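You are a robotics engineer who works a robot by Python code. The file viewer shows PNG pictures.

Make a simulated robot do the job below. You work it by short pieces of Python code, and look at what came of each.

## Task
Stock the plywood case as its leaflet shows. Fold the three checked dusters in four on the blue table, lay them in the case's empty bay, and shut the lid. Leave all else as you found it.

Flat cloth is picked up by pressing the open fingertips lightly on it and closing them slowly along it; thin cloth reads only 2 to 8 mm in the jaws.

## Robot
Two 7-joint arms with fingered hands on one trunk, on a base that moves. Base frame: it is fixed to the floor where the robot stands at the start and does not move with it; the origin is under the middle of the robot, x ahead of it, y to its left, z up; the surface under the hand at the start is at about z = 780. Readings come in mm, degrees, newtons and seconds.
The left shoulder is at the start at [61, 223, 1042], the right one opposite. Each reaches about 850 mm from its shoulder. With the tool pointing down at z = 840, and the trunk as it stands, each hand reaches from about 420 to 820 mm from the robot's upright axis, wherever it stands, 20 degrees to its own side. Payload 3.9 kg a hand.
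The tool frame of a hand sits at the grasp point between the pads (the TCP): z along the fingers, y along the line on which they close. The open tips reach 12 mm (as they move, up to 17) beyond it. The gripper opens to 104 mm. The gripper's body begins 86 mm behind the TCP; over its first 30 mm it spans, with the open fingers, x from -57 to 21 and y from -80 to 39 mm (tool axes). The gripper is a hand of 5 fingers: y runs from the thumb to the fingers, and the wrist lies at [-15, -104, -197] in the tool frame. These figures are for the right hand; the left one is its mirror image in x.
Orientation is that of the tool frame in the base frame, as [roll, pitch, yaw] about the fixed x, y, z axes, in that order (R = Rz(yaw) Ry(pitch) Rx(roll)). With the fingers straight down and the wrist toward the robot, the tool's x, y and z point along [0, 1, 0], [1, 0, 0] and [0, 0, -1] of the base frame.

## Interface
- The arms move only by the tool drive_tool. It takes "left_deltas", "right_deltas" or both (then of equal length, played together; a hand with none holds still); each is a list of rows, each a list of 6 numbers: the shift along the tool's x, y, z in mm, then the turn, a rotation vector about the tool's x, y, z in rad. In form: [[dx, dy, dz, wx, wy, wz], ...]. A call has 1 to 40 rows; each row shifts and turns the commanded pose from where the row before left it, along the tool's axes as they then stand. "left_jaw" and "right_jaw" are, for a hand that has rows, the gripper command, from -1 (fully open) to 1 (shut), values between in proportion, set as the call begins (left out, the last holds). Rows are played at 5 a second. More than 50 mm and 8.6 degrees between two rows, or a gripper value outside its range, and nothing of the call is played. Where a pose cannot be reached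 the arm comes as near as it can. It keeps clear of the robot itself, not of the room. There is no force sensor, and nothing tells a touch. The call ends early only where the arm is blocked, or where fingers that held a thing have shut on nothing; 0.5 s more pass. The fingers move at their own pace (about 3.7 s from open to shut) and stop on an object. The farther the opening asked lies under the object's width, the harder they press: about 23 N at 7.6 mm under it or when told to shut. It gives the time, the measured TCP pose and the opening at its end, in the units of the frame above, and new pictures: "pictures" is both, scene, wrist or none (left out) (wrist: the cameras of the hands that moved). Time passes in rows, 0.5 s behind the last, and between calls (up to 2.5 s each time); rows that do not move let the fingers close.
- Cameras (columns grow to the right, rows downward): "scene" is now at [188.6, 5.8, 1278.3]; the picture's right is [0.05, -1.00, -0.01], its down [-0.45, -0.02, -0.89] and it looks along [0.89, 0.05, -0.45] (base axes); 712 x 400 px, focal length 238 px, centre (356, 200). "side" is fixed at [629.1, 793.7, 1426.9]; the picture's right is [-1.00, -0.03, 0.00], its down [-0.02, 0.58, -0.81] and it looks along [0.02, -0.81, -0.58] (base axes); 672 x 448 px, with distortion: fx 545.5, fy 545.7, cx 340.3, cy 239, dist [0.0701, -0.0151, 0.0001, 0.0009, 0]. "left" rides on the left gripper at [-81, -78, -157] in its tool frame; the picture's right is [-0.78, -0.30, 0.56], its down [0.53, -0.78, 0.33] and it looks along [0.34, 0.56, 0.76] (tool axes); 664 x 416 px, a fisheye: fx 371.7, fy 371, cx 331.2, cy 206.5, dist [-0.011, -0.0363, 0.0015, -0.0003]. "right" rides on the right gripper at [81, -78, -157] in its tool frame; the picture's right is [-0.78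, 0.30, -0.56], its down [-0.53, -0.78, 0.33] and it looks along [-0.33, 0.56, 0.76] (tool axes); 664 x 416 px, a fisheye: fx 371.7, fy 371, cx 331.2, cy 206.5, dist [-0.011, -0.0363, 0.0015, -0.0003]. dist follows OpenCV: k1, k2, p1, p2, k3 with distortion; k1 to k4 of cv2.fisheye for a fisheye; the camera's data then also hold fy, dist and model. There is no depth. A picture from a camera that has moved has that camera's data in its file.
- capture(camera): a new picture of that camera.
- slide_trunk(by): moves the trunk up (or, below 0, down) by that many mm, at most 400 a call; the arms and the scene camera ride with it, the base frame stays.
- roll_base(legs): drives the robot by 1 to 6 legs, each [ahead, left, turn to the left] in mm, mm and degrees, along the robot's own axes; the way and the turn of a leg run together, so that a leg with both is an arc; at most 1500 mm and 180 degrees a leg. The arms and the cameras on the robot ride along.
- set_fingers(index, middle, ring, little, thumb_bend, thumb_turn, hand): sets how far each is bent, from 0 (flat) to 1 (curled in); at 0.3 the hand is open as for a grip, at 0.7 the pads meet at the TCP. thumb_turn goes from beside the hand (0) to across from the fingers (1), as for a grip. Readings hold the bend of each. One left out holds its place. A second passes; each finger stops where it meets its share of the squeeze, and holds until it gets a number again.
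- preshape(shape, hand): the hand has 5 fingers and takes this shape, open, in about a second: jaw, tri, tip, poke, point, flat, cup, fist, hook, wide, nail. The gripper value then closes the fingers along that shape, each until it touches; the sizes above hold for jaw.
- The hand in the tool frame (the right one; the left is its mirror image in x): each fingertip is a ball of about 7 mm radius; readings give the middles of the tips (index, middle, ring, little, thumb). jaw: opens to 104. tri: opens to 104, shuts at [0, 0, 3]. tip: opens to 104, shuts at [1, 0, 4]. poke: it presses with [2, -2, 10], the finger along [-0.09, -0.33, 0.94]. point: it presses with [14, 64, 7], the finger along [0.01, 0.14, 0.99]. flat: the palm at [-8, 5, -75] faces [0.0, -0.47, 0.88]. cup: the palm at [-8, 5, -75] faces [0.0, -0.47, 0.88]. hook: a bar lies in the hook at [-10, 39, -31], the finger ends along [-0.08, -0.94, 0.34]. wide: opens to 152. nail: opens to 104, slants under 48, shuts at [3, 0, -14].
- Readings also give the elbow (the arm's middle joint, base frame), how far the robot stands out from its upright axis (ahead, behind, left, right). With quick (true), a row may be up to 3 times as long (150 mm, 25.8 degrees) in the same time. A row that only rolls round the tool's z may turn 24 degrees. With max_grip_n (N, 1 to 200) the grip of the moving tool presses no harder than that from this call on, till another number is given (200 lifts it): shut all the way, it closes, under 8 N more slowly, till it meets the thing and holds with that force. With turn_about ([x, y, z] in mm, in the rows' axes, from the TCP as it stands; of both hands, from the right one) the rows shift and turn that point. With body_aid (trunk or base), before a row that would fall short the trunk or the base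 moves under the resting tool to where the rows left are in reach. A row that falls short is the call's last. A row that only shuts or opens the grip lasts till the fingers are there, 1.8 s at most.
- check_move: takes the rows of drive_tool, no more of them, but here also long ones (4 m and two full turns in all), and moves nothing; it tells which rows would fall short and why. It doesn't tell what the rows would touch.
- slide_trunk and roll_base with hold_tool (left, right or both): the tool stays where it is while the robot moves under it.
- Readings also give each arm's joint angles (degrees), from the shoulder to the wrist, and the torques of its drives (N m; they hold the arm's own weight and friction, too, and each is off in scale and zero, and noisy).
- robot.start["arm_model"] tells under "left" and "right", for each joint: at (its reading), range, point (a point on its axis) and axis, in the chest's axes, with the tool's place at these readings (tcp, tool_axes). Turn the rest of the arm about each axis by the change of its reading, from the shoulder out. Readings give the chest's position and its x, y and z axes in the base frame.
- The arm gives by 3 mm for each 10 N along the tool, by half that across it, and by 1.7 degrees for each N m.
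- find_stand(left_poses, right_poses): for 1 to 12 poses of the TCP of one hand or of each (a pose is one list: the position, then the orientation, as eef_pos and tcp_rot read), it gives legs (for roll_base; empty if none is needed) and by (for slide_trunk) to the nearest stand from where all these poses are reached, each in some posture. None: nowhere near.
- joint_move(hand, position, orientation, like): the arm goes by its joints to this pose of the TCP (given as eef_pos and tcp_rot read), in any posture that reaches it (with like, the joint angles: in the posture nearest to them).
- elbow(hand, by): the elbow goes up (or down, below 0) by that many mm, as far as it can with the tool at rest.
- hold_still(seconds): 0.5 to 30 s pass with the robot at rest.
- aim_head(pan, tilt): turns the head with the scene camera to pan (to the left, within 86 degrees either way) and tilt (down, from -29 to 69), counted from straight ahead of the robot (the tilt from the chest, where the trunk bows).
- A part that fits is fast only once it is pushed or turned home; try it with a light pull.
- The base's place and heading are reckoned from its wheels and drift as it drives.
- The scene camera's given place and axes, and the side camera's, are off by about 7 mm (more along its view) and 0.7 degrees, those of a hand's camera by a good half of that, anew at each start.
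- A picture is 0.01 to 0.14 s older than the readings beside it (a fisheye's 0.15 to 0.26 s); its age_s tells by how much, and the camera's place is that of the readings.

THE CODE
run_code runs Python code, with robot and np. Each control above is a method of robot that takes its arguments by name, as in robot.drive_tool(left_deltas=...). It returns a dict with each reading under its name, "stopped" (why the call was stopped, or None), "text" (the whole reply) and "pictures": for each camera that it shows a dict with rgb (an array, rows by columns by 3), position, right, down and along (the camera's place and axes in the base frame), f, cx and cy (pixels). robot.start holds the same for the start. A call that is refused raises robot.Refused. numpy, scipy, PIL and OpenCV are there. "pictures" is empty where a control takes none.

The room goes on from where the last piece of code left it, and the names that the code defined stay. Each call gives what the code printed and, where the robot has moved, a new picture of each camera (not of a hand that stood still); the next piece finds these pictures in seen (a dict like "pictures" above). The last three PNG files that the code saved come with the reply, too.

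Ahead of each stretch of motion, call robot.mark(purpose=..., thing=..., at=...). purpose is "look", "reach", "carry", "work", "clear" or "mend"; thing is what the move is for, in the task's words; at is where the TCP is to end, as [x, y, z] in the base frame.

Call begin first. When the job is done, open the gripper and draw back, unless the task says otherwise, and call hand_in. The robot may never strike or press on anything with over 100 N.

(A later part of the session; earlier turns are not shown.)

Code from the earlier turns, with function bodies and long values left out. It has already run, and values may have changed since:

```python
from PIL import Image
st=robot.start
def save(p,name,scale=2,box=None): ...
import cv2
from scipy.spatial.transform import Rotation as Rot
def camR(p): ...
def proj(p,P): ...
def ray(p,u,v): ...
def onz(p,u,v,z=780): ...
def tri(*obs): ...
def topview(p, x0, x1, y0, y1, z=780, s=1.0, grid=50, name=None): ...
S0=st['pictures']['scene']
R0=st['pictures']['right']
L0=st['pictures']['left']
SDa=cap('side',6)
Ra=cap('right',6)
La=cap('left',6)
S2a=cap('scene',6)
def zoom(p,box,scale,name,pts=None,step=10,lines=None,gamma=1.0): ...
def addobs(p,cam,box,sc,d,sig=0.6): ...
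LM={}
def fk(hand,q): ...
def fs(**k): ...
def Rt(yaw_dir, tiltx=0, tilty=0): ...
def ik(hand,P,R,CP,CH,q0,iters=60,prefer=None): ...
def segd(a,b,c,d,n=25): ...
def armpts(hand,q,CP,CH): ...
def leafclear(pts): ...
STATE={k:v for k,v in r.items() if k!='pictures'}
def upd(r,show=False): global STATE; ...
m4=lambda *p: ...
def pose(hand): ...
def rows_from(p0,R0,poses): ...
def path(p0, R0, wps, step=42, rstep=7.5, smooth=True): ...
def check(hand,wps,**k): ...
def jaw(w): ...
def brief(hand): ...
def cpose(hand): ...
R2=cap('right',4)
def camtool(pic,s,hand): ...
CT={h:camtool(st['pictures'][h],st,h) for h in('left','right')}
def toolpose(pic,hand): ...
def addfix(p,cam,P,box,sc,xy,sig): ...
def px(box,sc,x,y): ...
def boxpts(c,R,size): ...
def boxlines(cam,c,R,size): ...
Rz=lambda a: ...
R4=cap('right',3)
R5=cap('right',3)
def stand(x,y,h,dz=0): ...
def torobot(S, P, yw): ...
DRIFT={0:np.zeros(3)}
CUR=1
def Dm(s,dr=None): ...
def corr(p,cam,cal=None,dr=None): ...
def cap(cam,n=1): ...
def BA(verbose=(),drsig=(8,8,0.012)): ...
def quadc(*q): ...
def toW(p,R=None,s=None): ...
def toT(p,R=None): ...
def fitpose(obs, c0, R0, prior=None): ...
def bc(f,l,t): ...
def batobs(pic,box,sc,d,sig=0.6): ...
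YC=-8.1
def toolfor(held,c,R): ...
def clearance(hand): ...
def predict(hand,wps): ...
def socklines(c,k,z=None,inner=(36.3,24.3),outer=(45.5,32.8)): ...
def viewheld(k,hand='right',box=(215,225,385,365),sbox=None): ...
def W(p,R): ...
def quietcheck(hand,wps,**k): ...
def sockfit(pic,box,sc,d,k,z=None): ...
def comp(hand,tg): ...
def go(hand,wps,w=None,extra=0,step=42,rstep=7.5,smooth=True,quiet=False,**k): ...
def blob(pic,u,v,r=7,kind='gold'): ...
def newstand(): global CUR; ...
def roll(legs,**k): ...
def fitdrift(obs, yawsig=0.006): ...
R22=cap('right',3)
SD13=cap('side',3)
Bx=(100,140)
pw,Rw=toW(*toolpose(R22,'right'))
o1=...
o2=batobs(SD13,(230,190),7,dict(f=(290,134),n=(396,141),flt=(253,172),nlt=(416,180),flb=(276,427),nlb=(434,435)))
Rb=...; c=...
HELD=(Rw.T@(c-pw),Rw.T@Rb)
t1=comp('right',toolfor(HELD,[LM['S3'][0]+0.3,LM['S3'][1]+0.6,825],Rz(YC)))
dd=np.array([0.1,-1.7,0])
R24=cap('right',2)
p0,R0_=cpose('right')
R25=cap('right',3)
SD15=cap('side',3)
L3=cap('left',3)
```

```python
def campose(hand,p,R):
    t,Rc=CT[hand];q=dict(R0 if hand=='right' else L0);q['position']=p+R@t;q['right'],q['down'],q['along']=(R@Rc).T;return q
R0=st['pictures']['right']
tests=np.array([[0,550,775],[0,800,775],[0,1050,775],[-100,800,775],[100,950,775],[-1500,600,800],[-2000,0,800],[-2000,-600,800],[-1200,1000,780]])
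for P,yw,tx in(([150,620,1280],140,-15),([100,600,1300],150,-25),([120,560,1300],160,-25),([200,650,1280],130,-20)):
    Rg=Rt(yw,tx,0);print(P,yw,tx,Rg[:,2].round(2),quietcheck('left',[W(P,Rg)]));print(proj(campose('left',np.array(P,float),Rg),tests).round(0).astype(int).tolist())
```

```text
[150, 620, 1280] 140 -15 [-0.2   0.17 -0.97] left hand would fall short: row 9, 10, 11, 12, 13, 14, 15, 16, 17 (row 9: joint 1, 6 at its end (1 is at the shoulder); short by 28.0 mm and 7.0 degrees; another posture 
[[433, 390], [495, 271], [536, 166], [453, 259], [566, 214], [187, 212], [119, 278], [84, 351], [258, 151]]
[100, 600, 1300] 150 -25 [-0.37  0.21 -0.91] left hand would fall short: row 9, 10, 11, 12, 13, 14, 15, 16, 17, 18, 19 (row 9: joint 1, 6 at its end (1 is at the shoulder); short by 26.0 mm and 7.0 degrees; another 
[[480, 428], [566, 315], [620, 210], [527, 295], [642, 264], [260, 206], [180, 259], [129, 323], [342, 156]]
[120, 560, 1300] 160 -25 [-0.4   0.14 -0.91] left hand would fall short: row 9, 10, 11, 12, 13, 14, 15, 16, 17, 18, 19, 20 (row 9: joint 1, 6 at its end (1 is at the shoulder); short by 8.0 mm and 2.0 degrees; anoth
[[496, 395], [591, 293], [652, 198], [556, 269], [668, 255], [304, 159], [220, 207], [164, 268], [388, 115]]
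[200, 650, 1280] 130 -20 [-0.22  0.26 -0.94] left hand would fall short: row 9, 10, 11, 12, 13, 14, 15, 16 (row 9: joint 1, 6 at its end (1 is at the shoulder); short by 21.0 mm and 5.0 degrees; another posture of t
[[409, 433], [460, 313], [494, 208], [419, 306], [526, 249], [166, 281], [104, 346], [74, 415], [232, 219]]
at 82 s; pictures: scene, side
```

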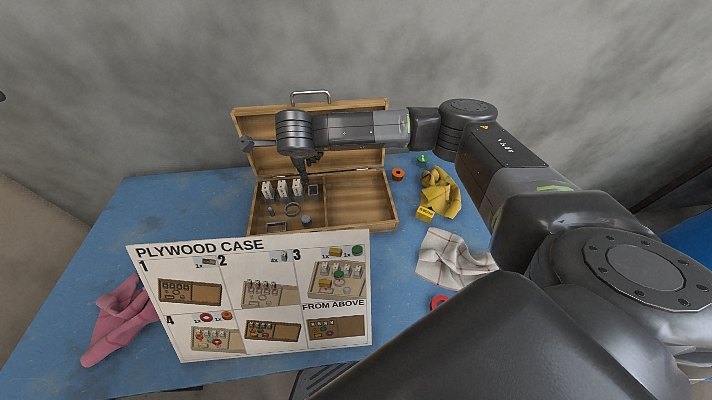

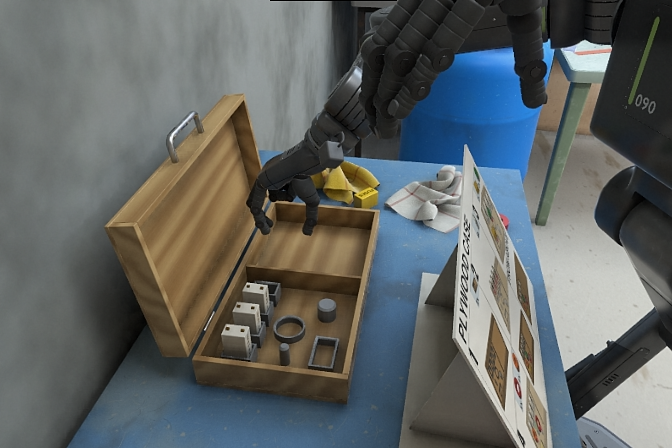

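```python
maskL=np.zeros((416,664),np.uint8);cv2.fillPoly(maskL,[np.array([[0,260],[40,265],[130,180],[200,130],[250,135],[335,175],[300,225],[235,240],[300,300],[400,380],[400,416],[0,416]])],1)
def visible(cam,P,mask=maskL):
    uv=proj(cam,P);ok=(uv[:,0]>5)&(uv[:,0]<659)&(uv[:,1]>5)&(uv[:,1]<411)
    ok[ok]=mask[uv[ok,1].astype(int),uv[ok,0].astype(int)]==0;return ok
Z1=np.array([[x,y,800] for x in(-100,0,100) for y in(540,700,850,1000)]);Z2=np.array([[-r*np.cos(a),-r*np.sin(a),800] for r in(1300,2200) for a in np.radians([-15,-5,5,15,25])])
cp=np.array(STATE['chest position']);ch=np.array(STATE['chest axes']).T;res=[]
rng=np.random.default_rng(0)
for i in range(1500):
    P=np.array([rng.uniform(-50,500),rng.uniform(600,950),rng.uniform(1000,1400)]);yw=rng.uniform(90,200);tx=rng.uniform(-60,0);ty=rng.uniform(-30,30)
    Rg=Rt(yw,tx,ty);cam=campose('left',P,Rg);s=visible(cam,Z1).mean()*1.5+visible(cam,Z2).mean()
    if s>1.3:
        q,ok=ik('left',*toT(P,Rg),cp,ch,STATE['left_joint angles'])
        if ok: res.append((round(s,2),P.round(0),round(yw),round(tx),round(ty),q.round(0)))
res.sort(key=lambda a:-a[0])
for a in res[:8]: print(a,quietcheck('left',[W(a[1],Rt(*a[2:5]))])[:90])
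```

```text
(np.float64(2.02), array([ 197.,  753., 1092.]), 168, -9, -3, array([   9.,  115.,  -23.,  104.,   92., -113.,  156.])) left hand would fall short: row 12, 13, 14, 15, 16, 17, 18, 19, 20, 21 (row 12: joint 3, 6
(np.float64(1.82), array([ 436.,  616., 1037.]), 167, -8, 12, array([ 120.,   42., -144.,   75.,  121., -112.,  163.])) every row is in reach
(np.float64(1.6), array([ 330.,  794., 1038.]), 158, -12, -1, array([ 126.,   65., -144.,   79.,   82., -113.,  147.])) every row is in reach
(np.float64(1.58), array([   9.,  805., 1073.]), 196, -13, 10, array([  25.,  117.,  -60.,   75.,   98., -111.,  135.])) left hand would fall short: row 10, 11, 12, 13, 14, 15, 16, 17, 18, 19, 20, 21 (row 10: jo
(np.float64(1.48), array([ 198.,  936., 1098.]), 184, -23, -9, array([ 104.,   57., -144.,   19.,   78., -112.,  121.])) left hand would fall short: row 12, 13, 14, 15, 16, 17, 18 (row 12: joint 3, 6 at its end 
(np.float64(1.45), array([ 185.,  895., 1033.]), 186, -3, -14, array([ -23.,   99.,    8.,   68.,   73., -109.,  154.])) left hand would fall short: row 12, 13, 14, 15, 16, 17 (row 12: joint 3, 6 at its end (1 i
(np.float64(1.45), array([ 220.,  806., 1128.]), 161, -13, -25, array([   9.,  114.,  -20.,  108.,   72., -113.,  164.])) left hand would fall short: row 11, 12, 13, 14, 15, 16, 17, 18, 19, 20 (row 11: joint 1, 3
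(np.float64(1.4), array([  70.,  886., 1132.]), 190, -13, -23, array([  22.,  113.,  -41.,   79.,   74., -113.,  155.])) left hand would fall short: row 10, 11, 12, 13, 14, 15, 16, 17, 18, 19, 20, 21 (row 10: jo
at 82 s; pictures: scene, side
```

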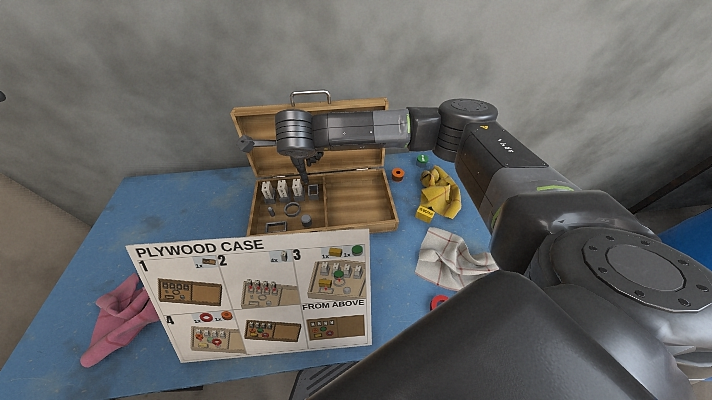

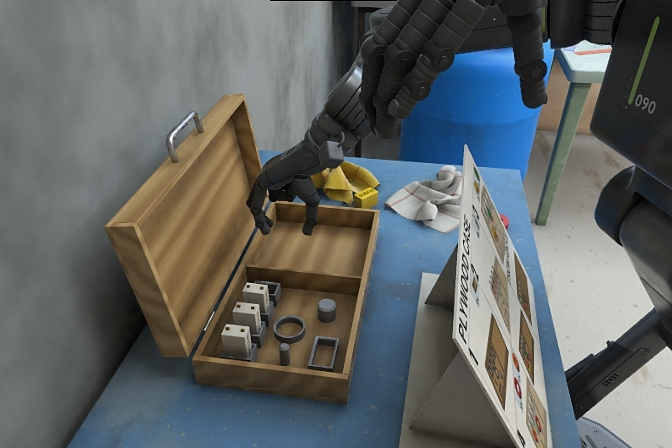

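```python
robot.mark(purpose="look", thing="fourth battery", at=[100,480,1120])
wps=[W([690,60,1120],Rt(0,-10,0))];print(quietcheck('right',wps))
go('right',wps)
roll([[-250,0,0],[-200,-30,62]])
upd(robot.aim_head(pan=10,tilt=38))
S11=cap('scene',3);save(S11,'a.png',2.4)
```

```text
every row is in reach
right t 84.3 W [ 689.4   61.6 1120.3] [170.3, 0.0, 89.4] w 46.6 rows 5 err [-0.6  1.6  0.3] [ 0.3 -0.1  0.3] q [  90   46  -75  119 -130   99 -100]
base [-185.2, -100.3, 76.4] t 89.1 R [110.3, 334.0, 1119.8] L [-270.5, 387.3, 1272.6]
at 91 s; pictures: scene, right, left, side, a.png
```

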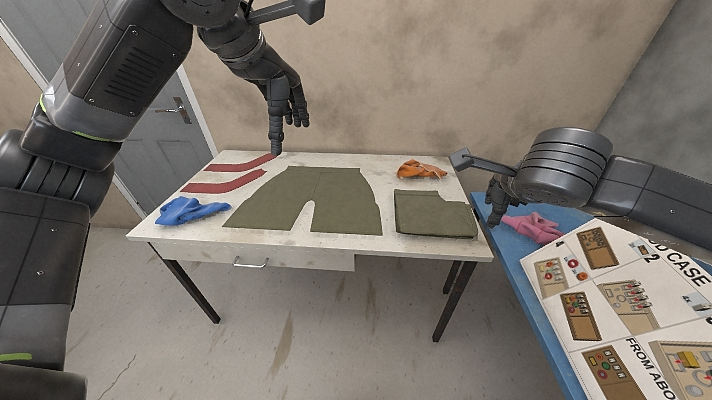

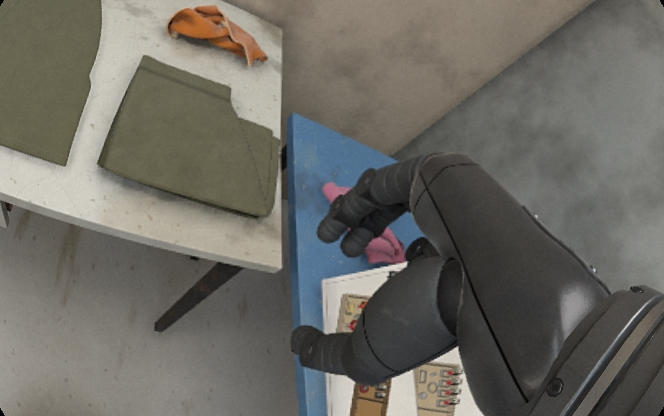

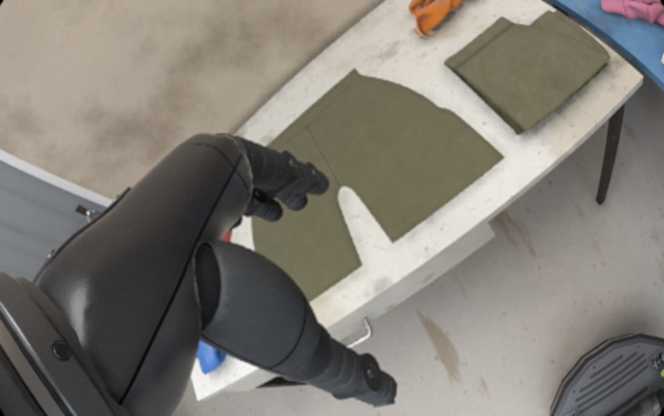

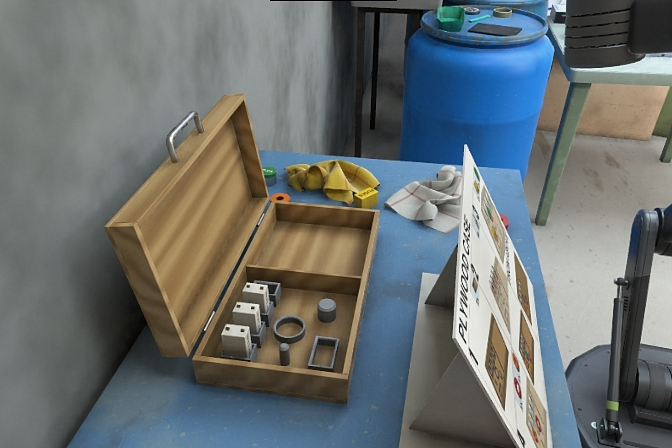

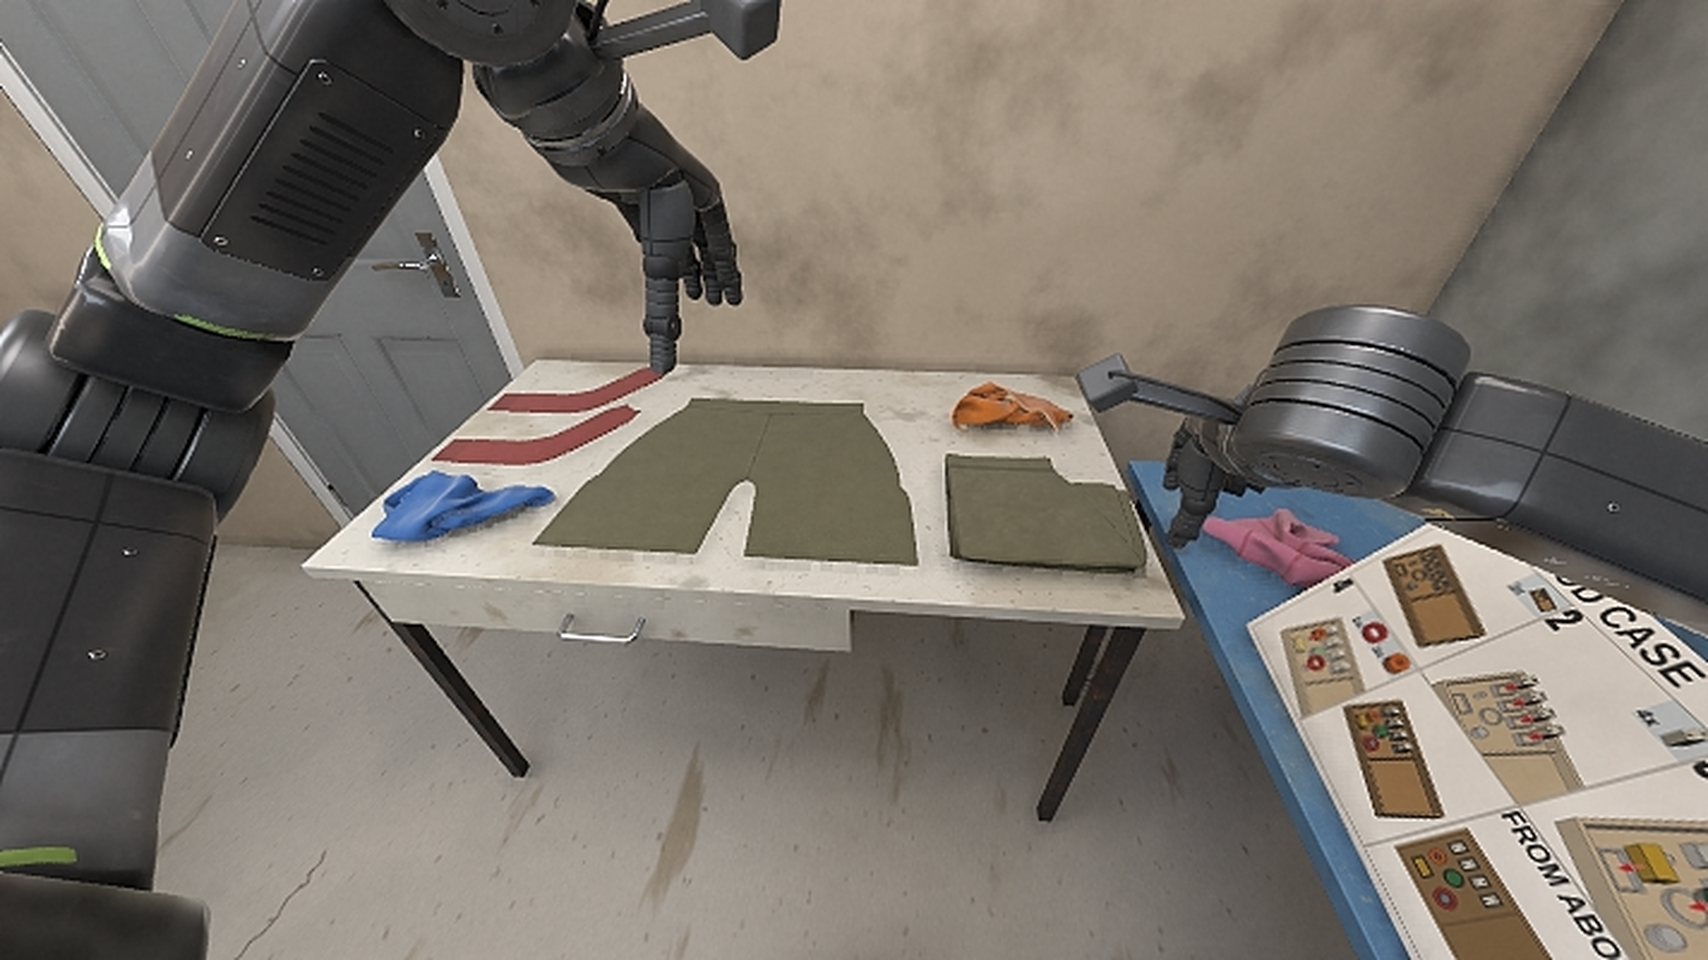

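```python
upd(robot.aim_head(pan=86,tilt=20))
S12=cap('scene',4);save(S12,'a.png',2.4)
```

```text
at 92 s; pictures: scene, side, a.png
```

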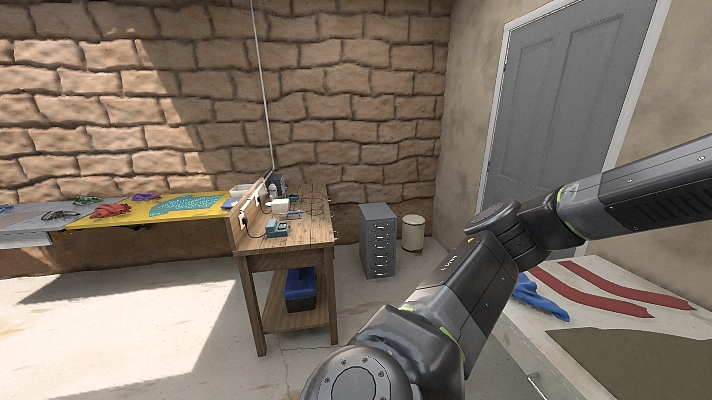

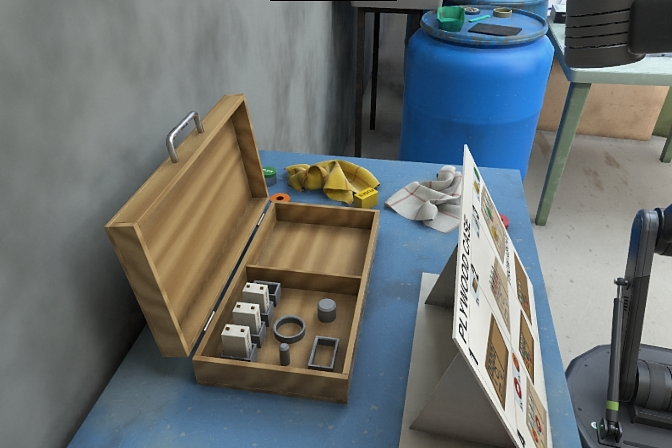

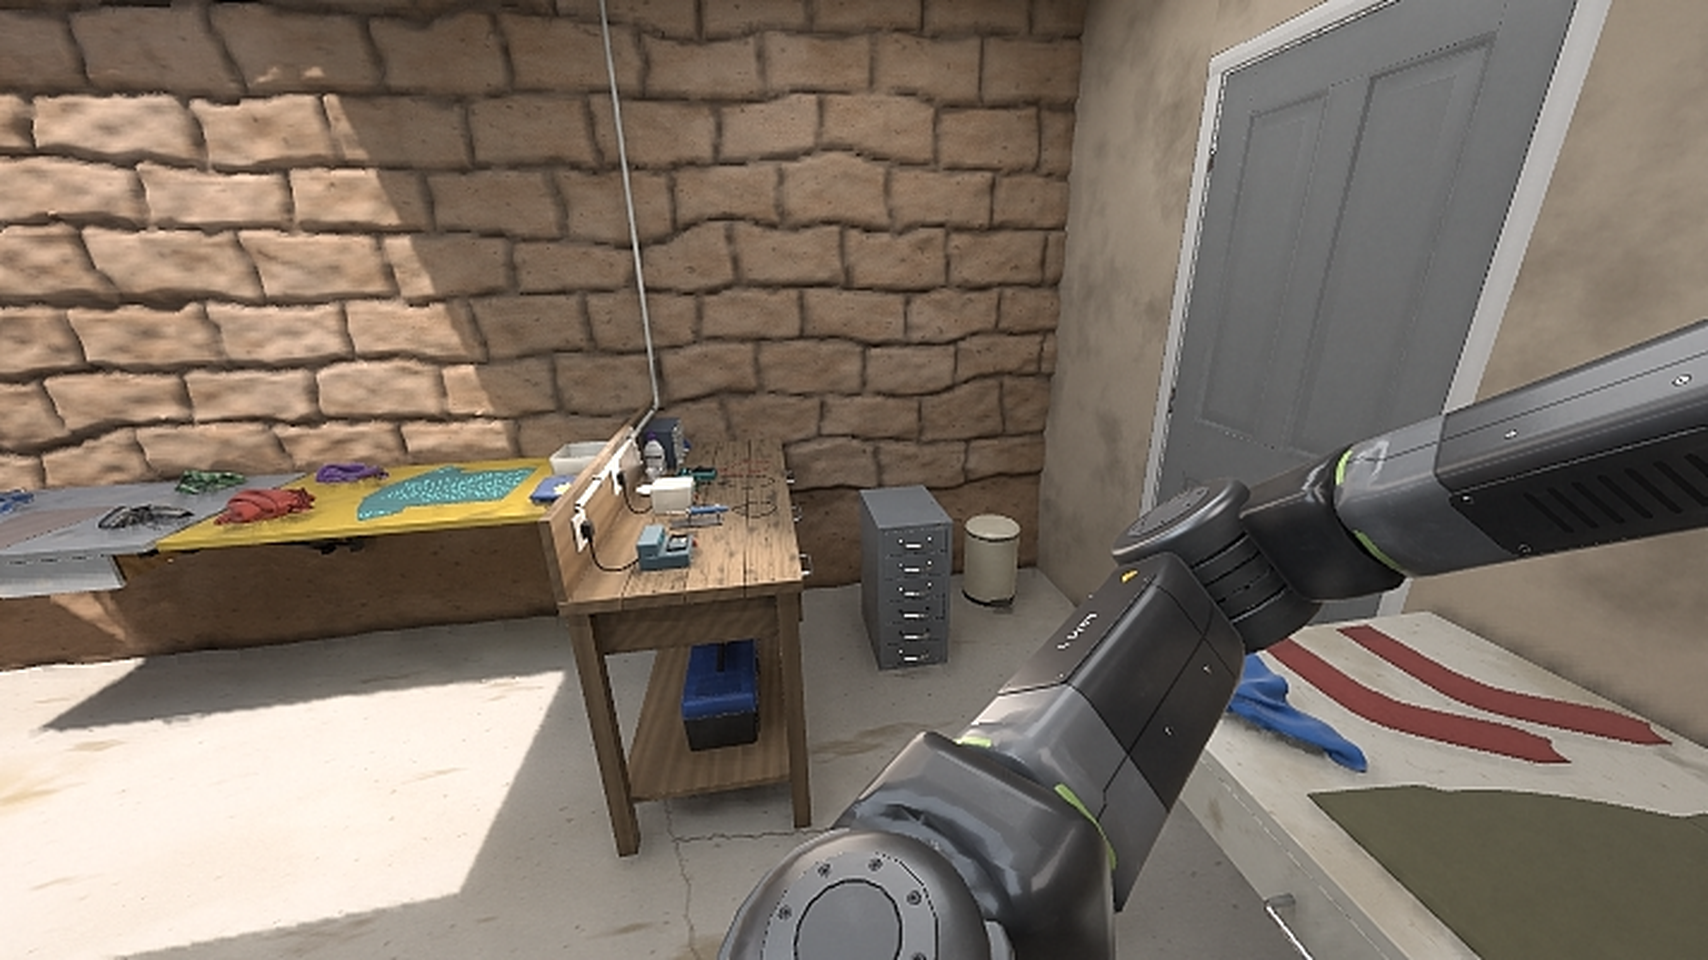

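```python
S12b=cap('scene',12)
zoom(S12b,(215,160,345,260),11,'a.png',step=0)
zoom(S12b,(0,175,240,250),7,'b.png',step=0)
print(onz(corr(S12b,'scene'),262,355,0).round(0),onz(corr(S12b,'scene'),335,343,0).round(0),onz(corr(S12b,'scene'),367,278,0).round(0))
```

```text
[-1555.  -361.     0.] [-1490.   114.     0.] [-2070.   555.     0.]
at 92 s; pictures: a.png, b.png
```

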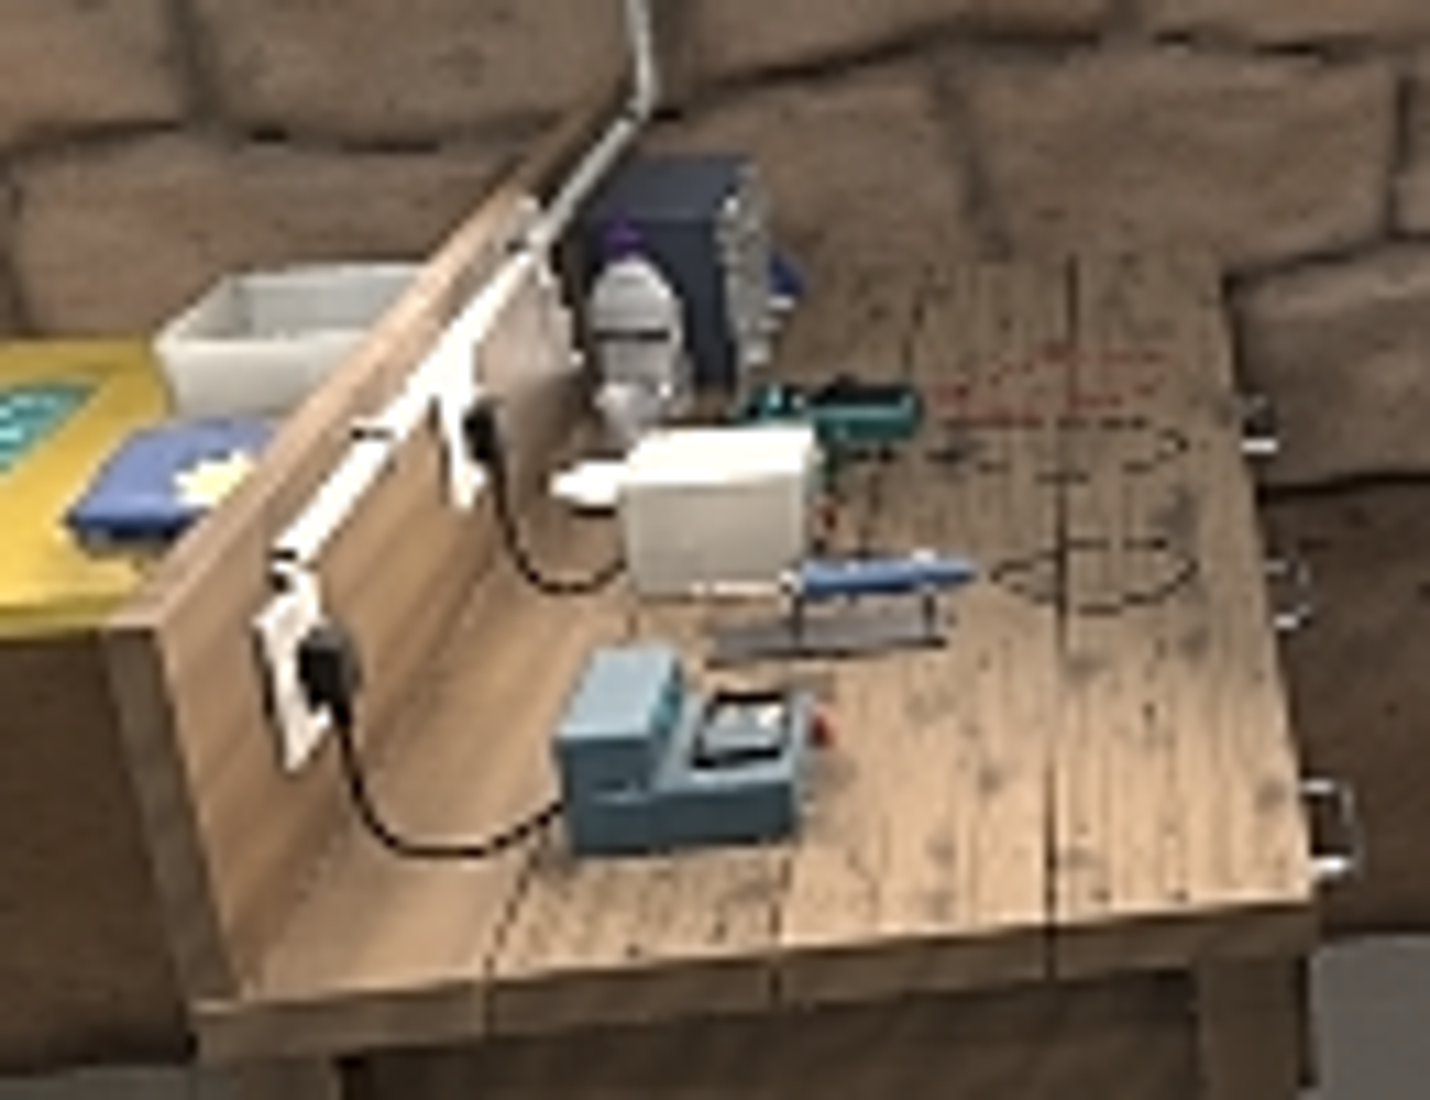

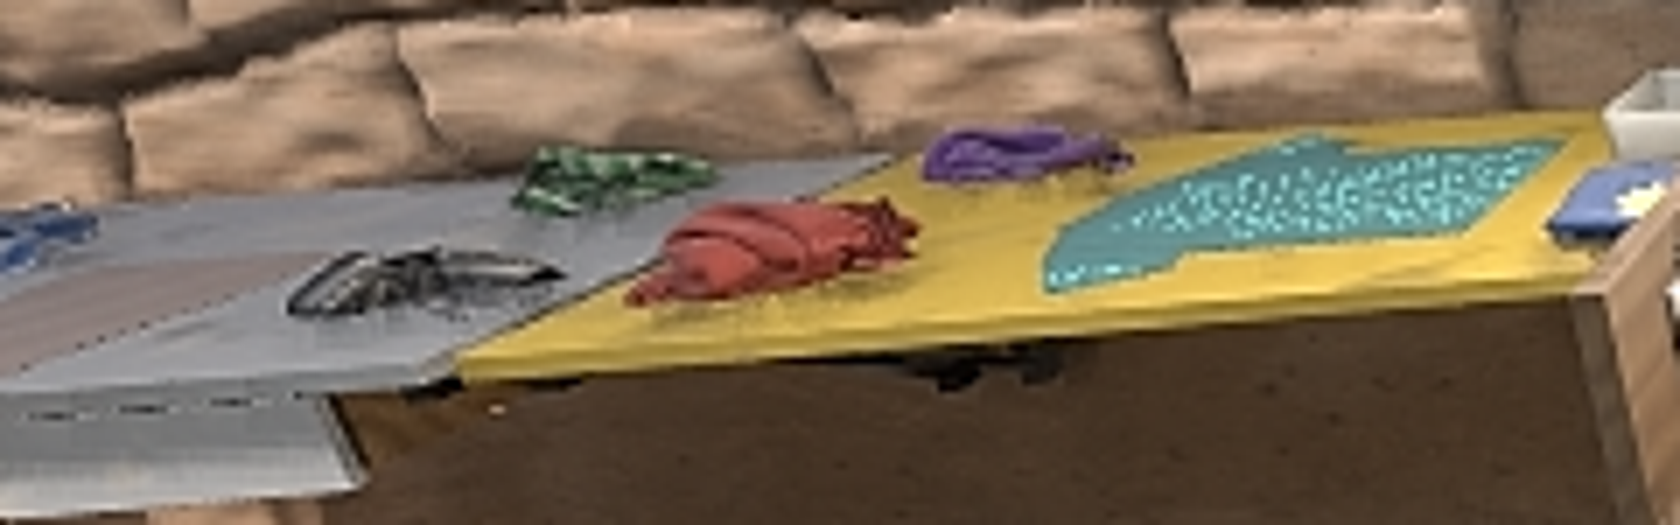

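```python
c=corr(S12b,'scene')
for z in(800,850,900,950): print(z,onz(c,232.5,251,z).round(0),onz(c,334,242,z).round(0),onz(c,326,183,z).round(0),onz(c,282,225.5,z+45).round(0))
def arc(dx,dy,h):
    # leg that ends at (dx,dy) in the robot's present axes after turning h
    a=np.radians(h)
    if abs(a)<1e-6: return [float(dx),float(dy),0.]
    V=np.array([[np.sin(a),-(1-np.cos(a))],[1-np.cos(a),np.sin(a)]])/a
    v=np.linalg.solve(V,[dx,dy]);return [float(v[0]),float(v[1]),float(h)]
def legto(x,y,h):
    bx,by,bh=STATE['robot x, y, heading'];Z,t=Dm(CUR);q=Z.T@(np.array([x,y,0.])-t);h=h-np.degrees(DRIFT[CUR][2])
    d=Rz(-bh)@[q[0]-bx,q[1]-by,0];dh=(h-bh+180)%360-180;return arc(d[0],d[1],dh)
print(legto(-850,0,178))
```

```text
800 [-1542.  -392.   800.] [-1454.   144.   800.] [-2705.   327.   800.] [-1680.  -130.   845.]
850 [-1448.  -368.   850.] [-1367.   127.   850.] [-2525.   297.   850.] [-1568.  -125.   895.]
900 [-1354.  -344.   900.] [-1280.   111.   900.] [-2344.   268.   900.] [-1456.  -120.   945.]
950 [-1260.  -321.   950.] [-1192.    95.   950.] [-2164.   238.   950.] [-1345.  -116.   995.]
[554.8336134440451, 535.3780275876563, 101.30093173975183]
at 92 s; pictures: none, as the robot has not moved
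```

```python
robot.mark(purpose="look", thing="fourth battery", at=[-1370,20,1120])
roll([legto(-860,-110,180)])
upd(robot.aim_head(pan=0,tilt=32))
S13=cap('scene',4);R26=cap('right',3);L4=cap('left',3)
save(S13,'a.png',2.4);save(R26,'b.png',2.2)
```

```text
base [-865.2, -106.6, -180.3] t 97.9 R [-1353.6, 77.6, 1120.1] L [-1317.0, -305.0, 1273.0]
at 100 s; pictures: scene, right, left, side, a.png, b.png
```

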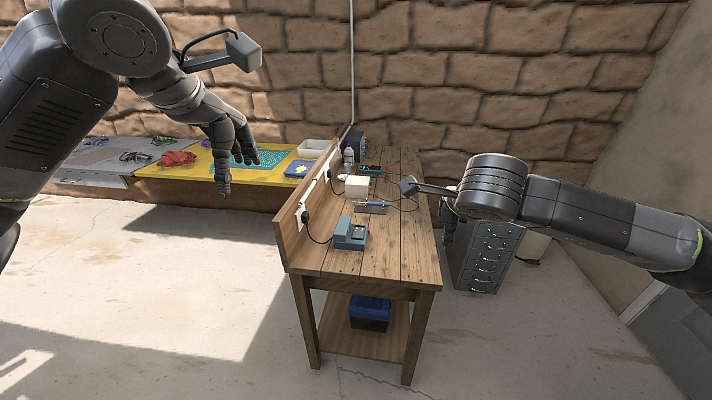

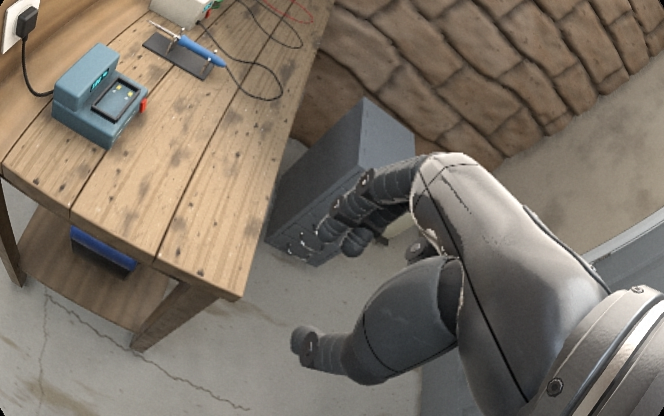

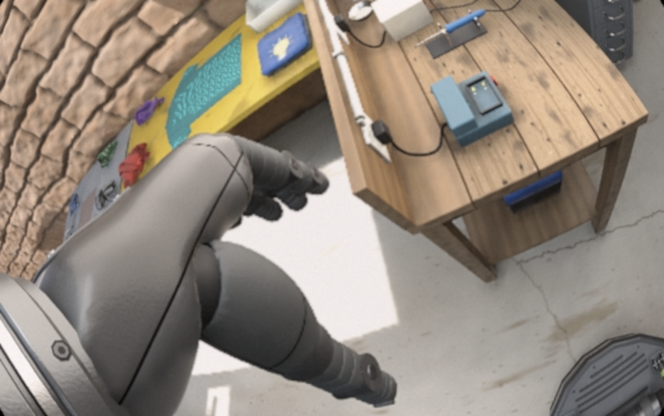

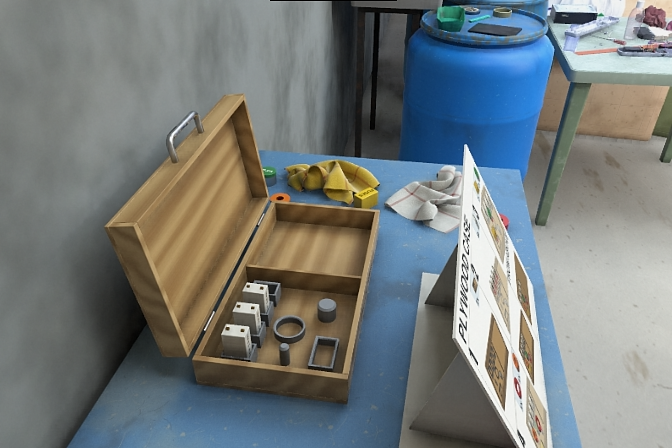

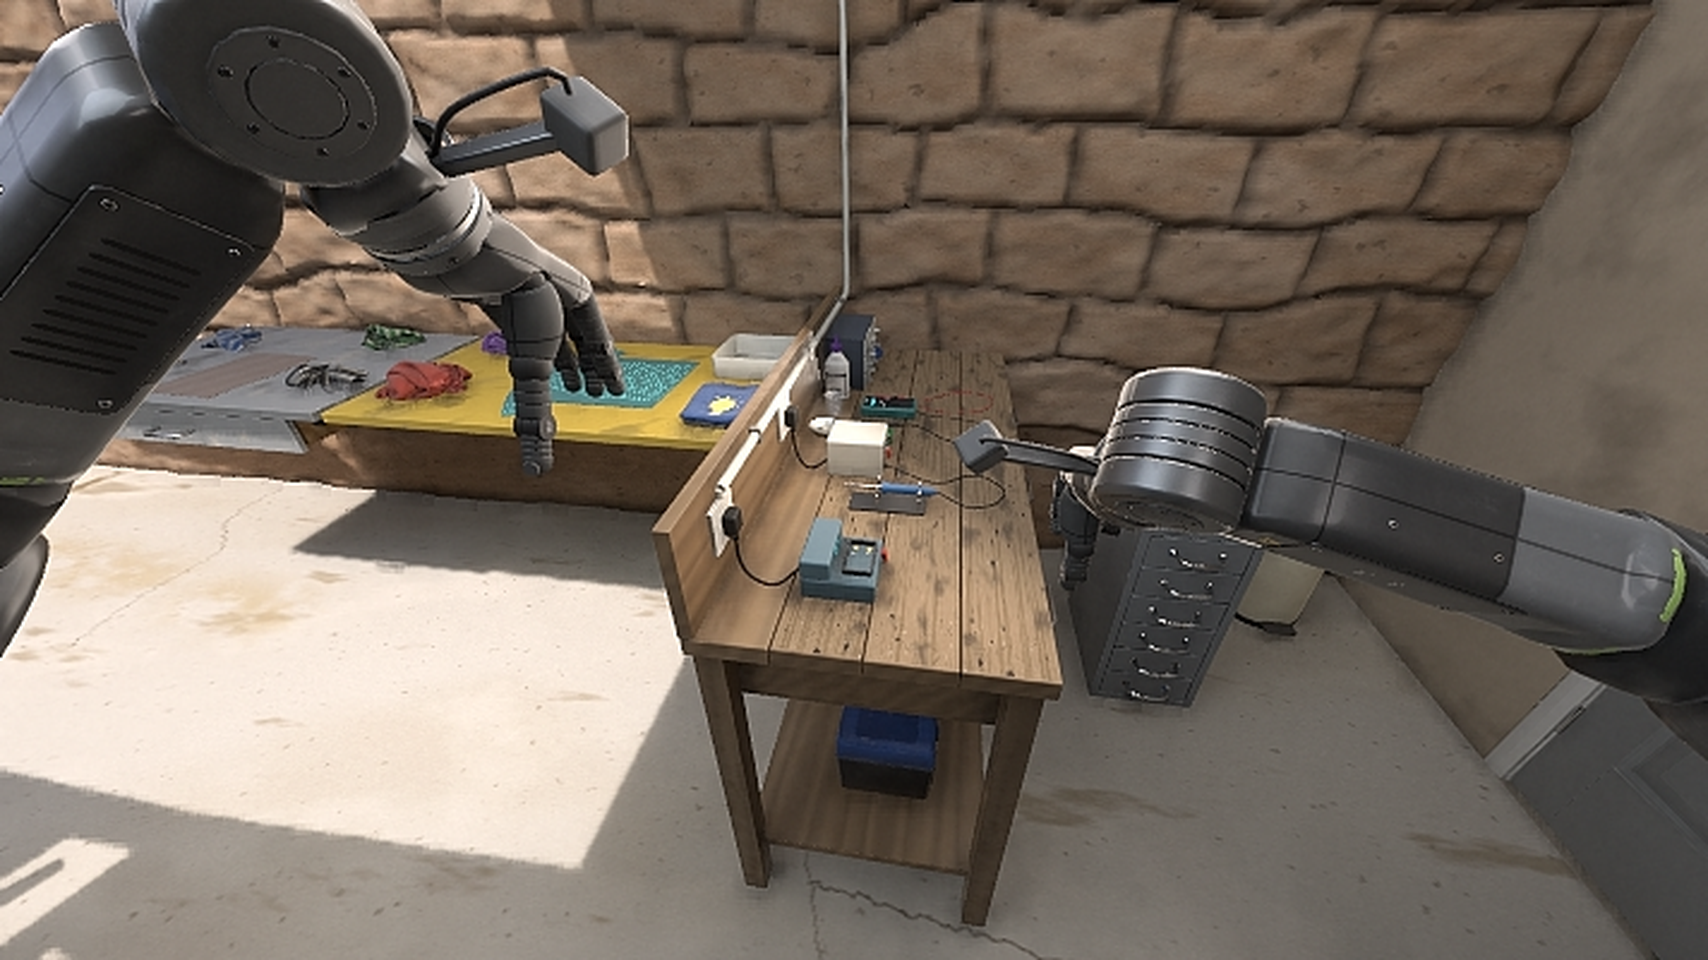

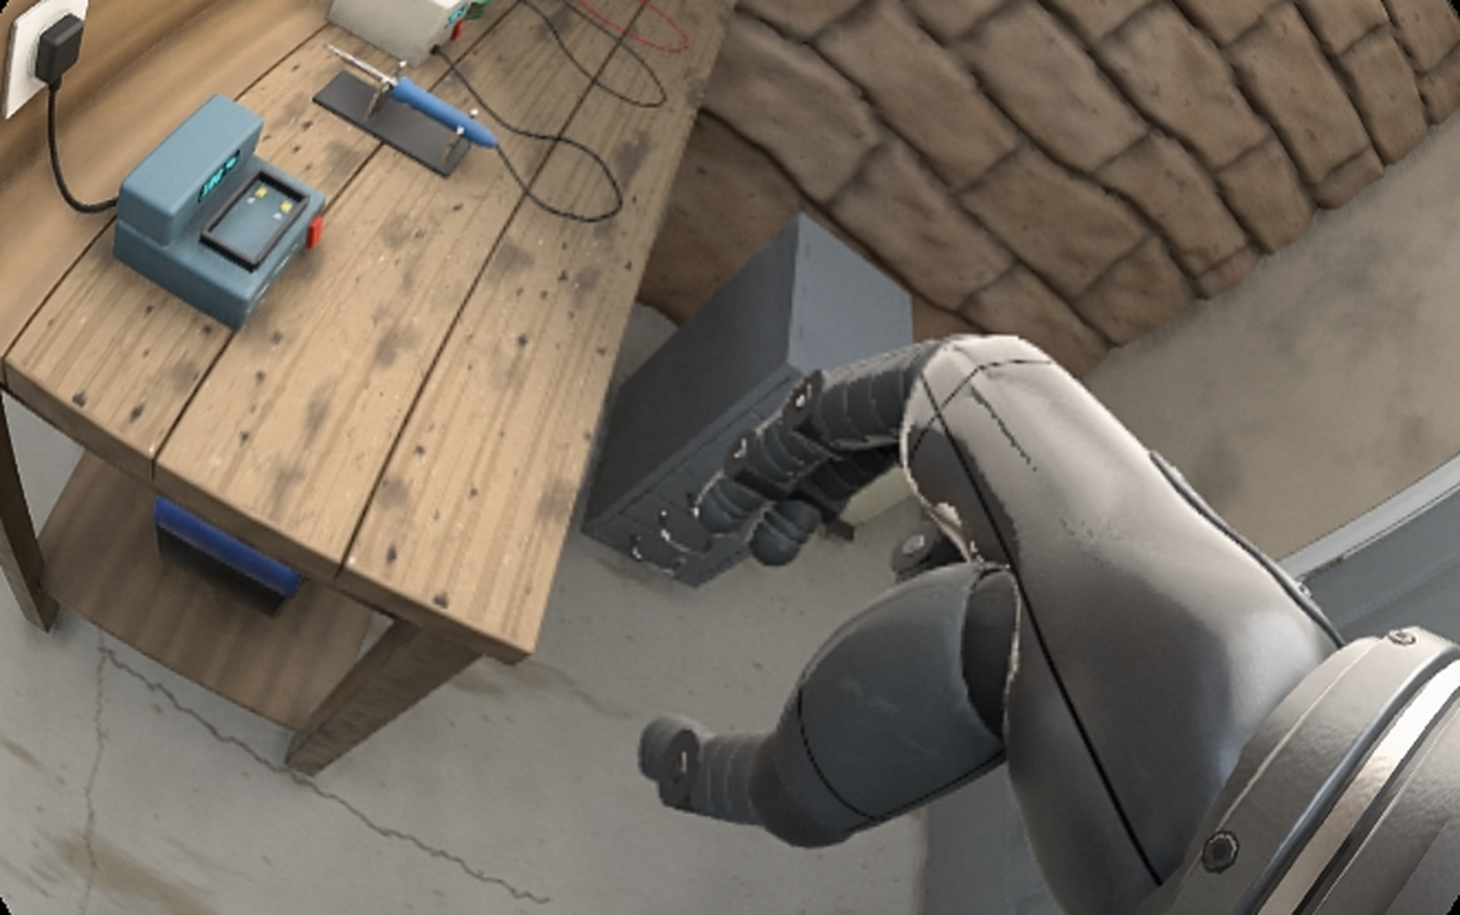

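```python
S13b=cap('scene',10)
zoom(S13b,(285,120,430,225),9,'a.png',step=0)
upd(robot.aim_head(pan=80,tilt=14))
S14=cap('scene',8);save(S14,'b.png',2.4)
```

```text
at 102 s; pictures: scene, side, a.png, b.png
```

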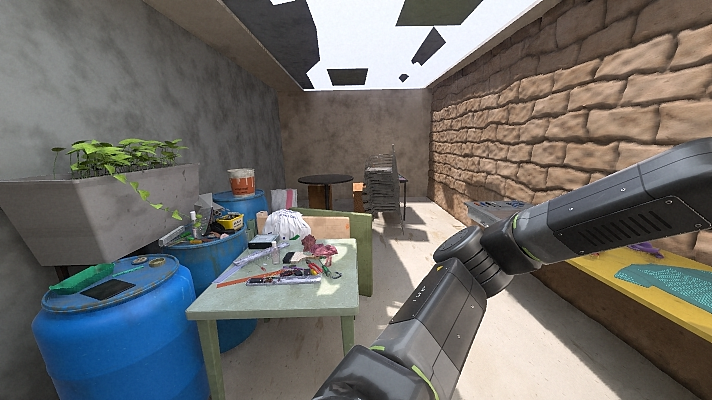

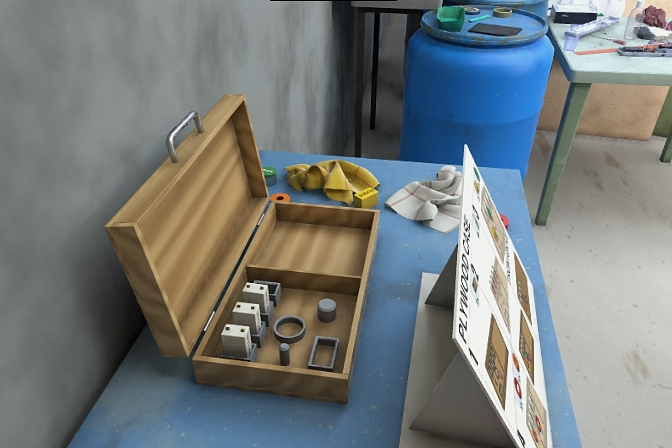

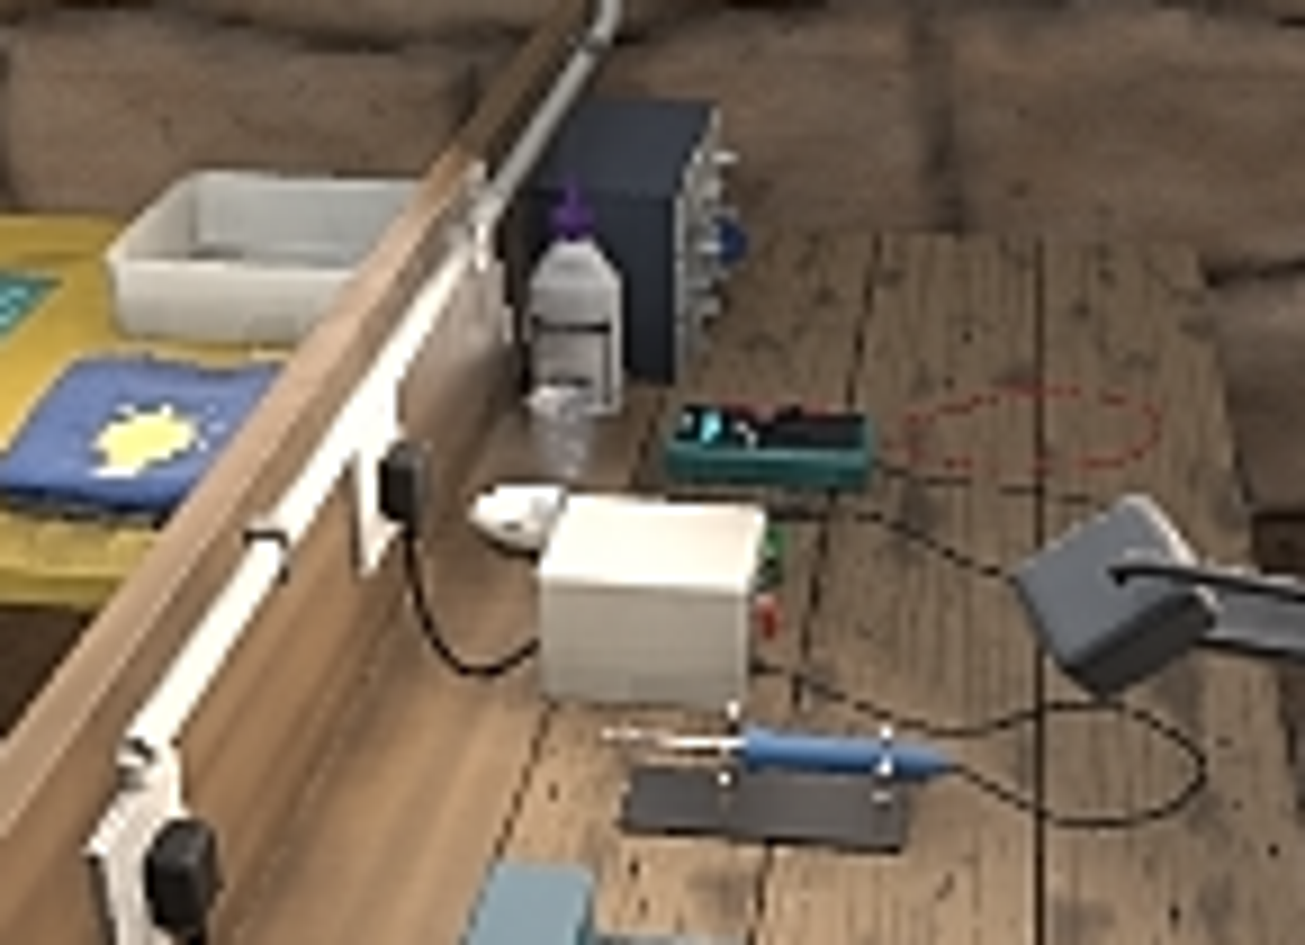

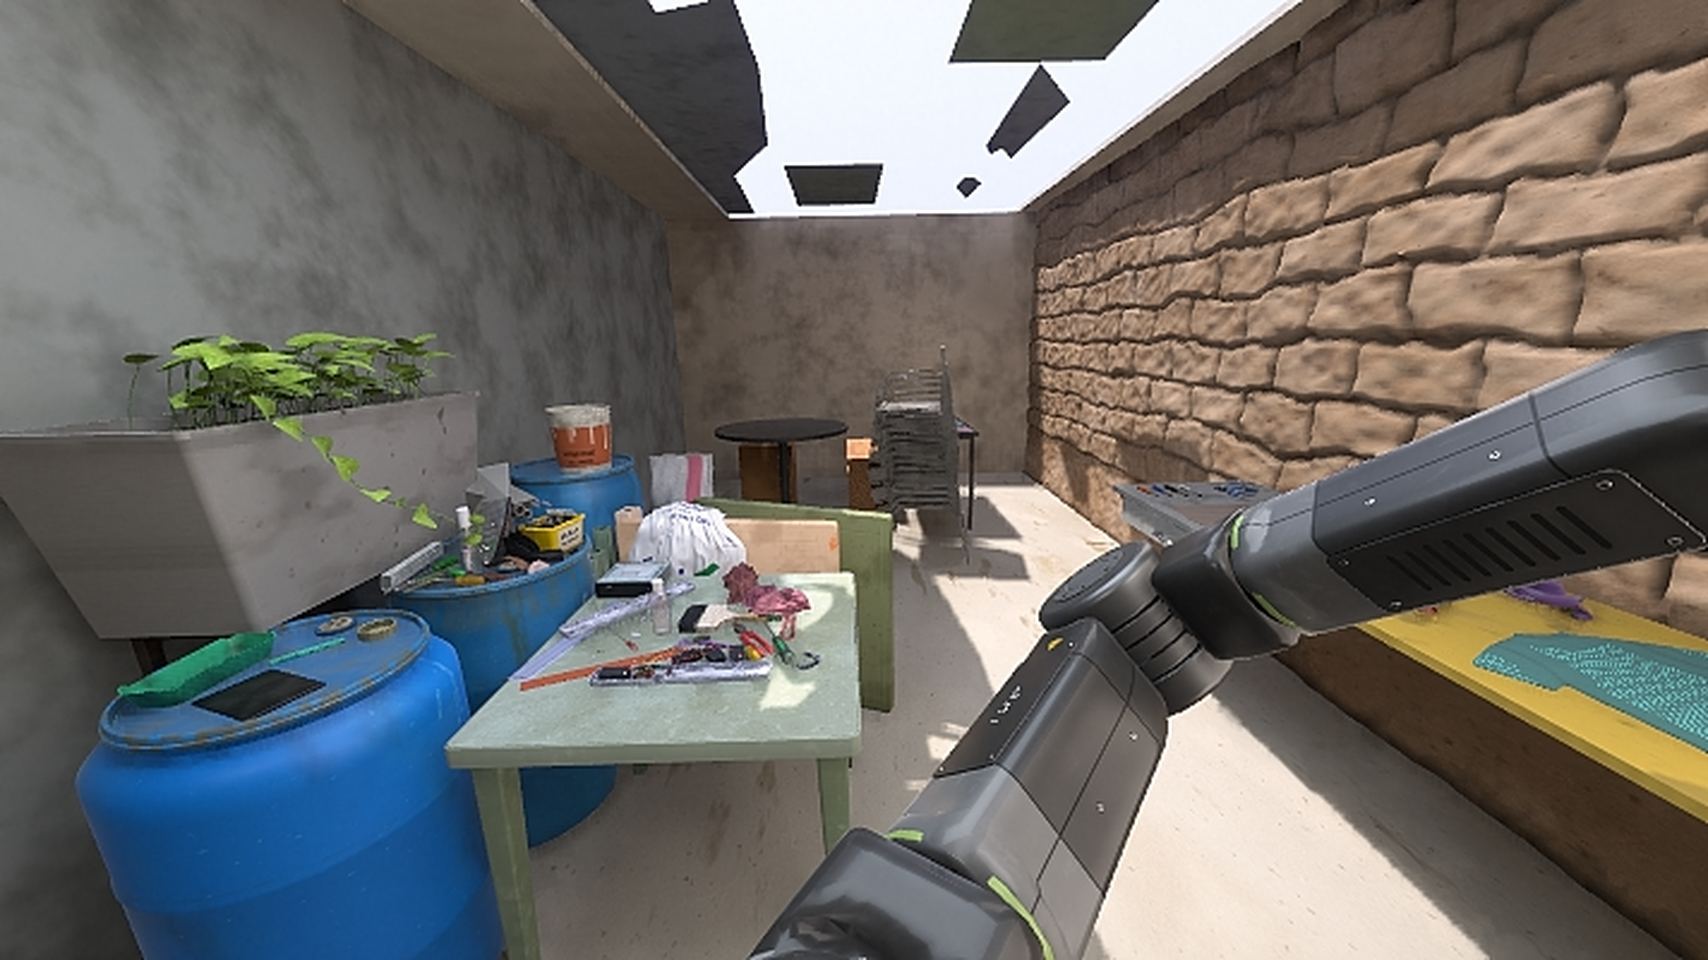

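```python
def strip(pic,cam,name=None,s=3.2):
    c=corr(pic,cam);o=LM['BLt'];u=Rz(YC)@[0,-1,0];n=Rz(YC)@[1,0,0]
    T,Zz=np.meshgrid(np.arange(-20,450,1/s),np.arange(18,-10,-1/s))
    P=o+T[...,None]*u+Zz[...,None]*np.array([0,0,1.])
    uv=proj(c,P.reshape(-1,3)).reshape(*T.shape,2).astype(np.float32)
    a=cv2.remap(pic['rgb'],uv[...,0],uv[...,1],cv2.INTER_CUBIC);return (255*(a/255.)**0.5).astype(np.uint8)
Image.fromarray(np.vstack([strip(p_,c_) for p_,c_ in((R2,'right'),(R4,'right'),(R5,'right'),(Ra,'right'),(La,'left'),(S0,'scene'),(S2a,'scene'),(R22,'right'),(R25,'right'),(SDa,'side'))])).save('a.png')
SD16=cap('side',8)
zoom(SD16,(385,220,560,448),4.5,'b.png',step=0,gamma=0.55)
zoom(R4,(0,0,280,300),3.5,'c.png',step=0,gamma=0.55)
```

```text
at 102 s; pictures: a.png, b.png, c.png
```

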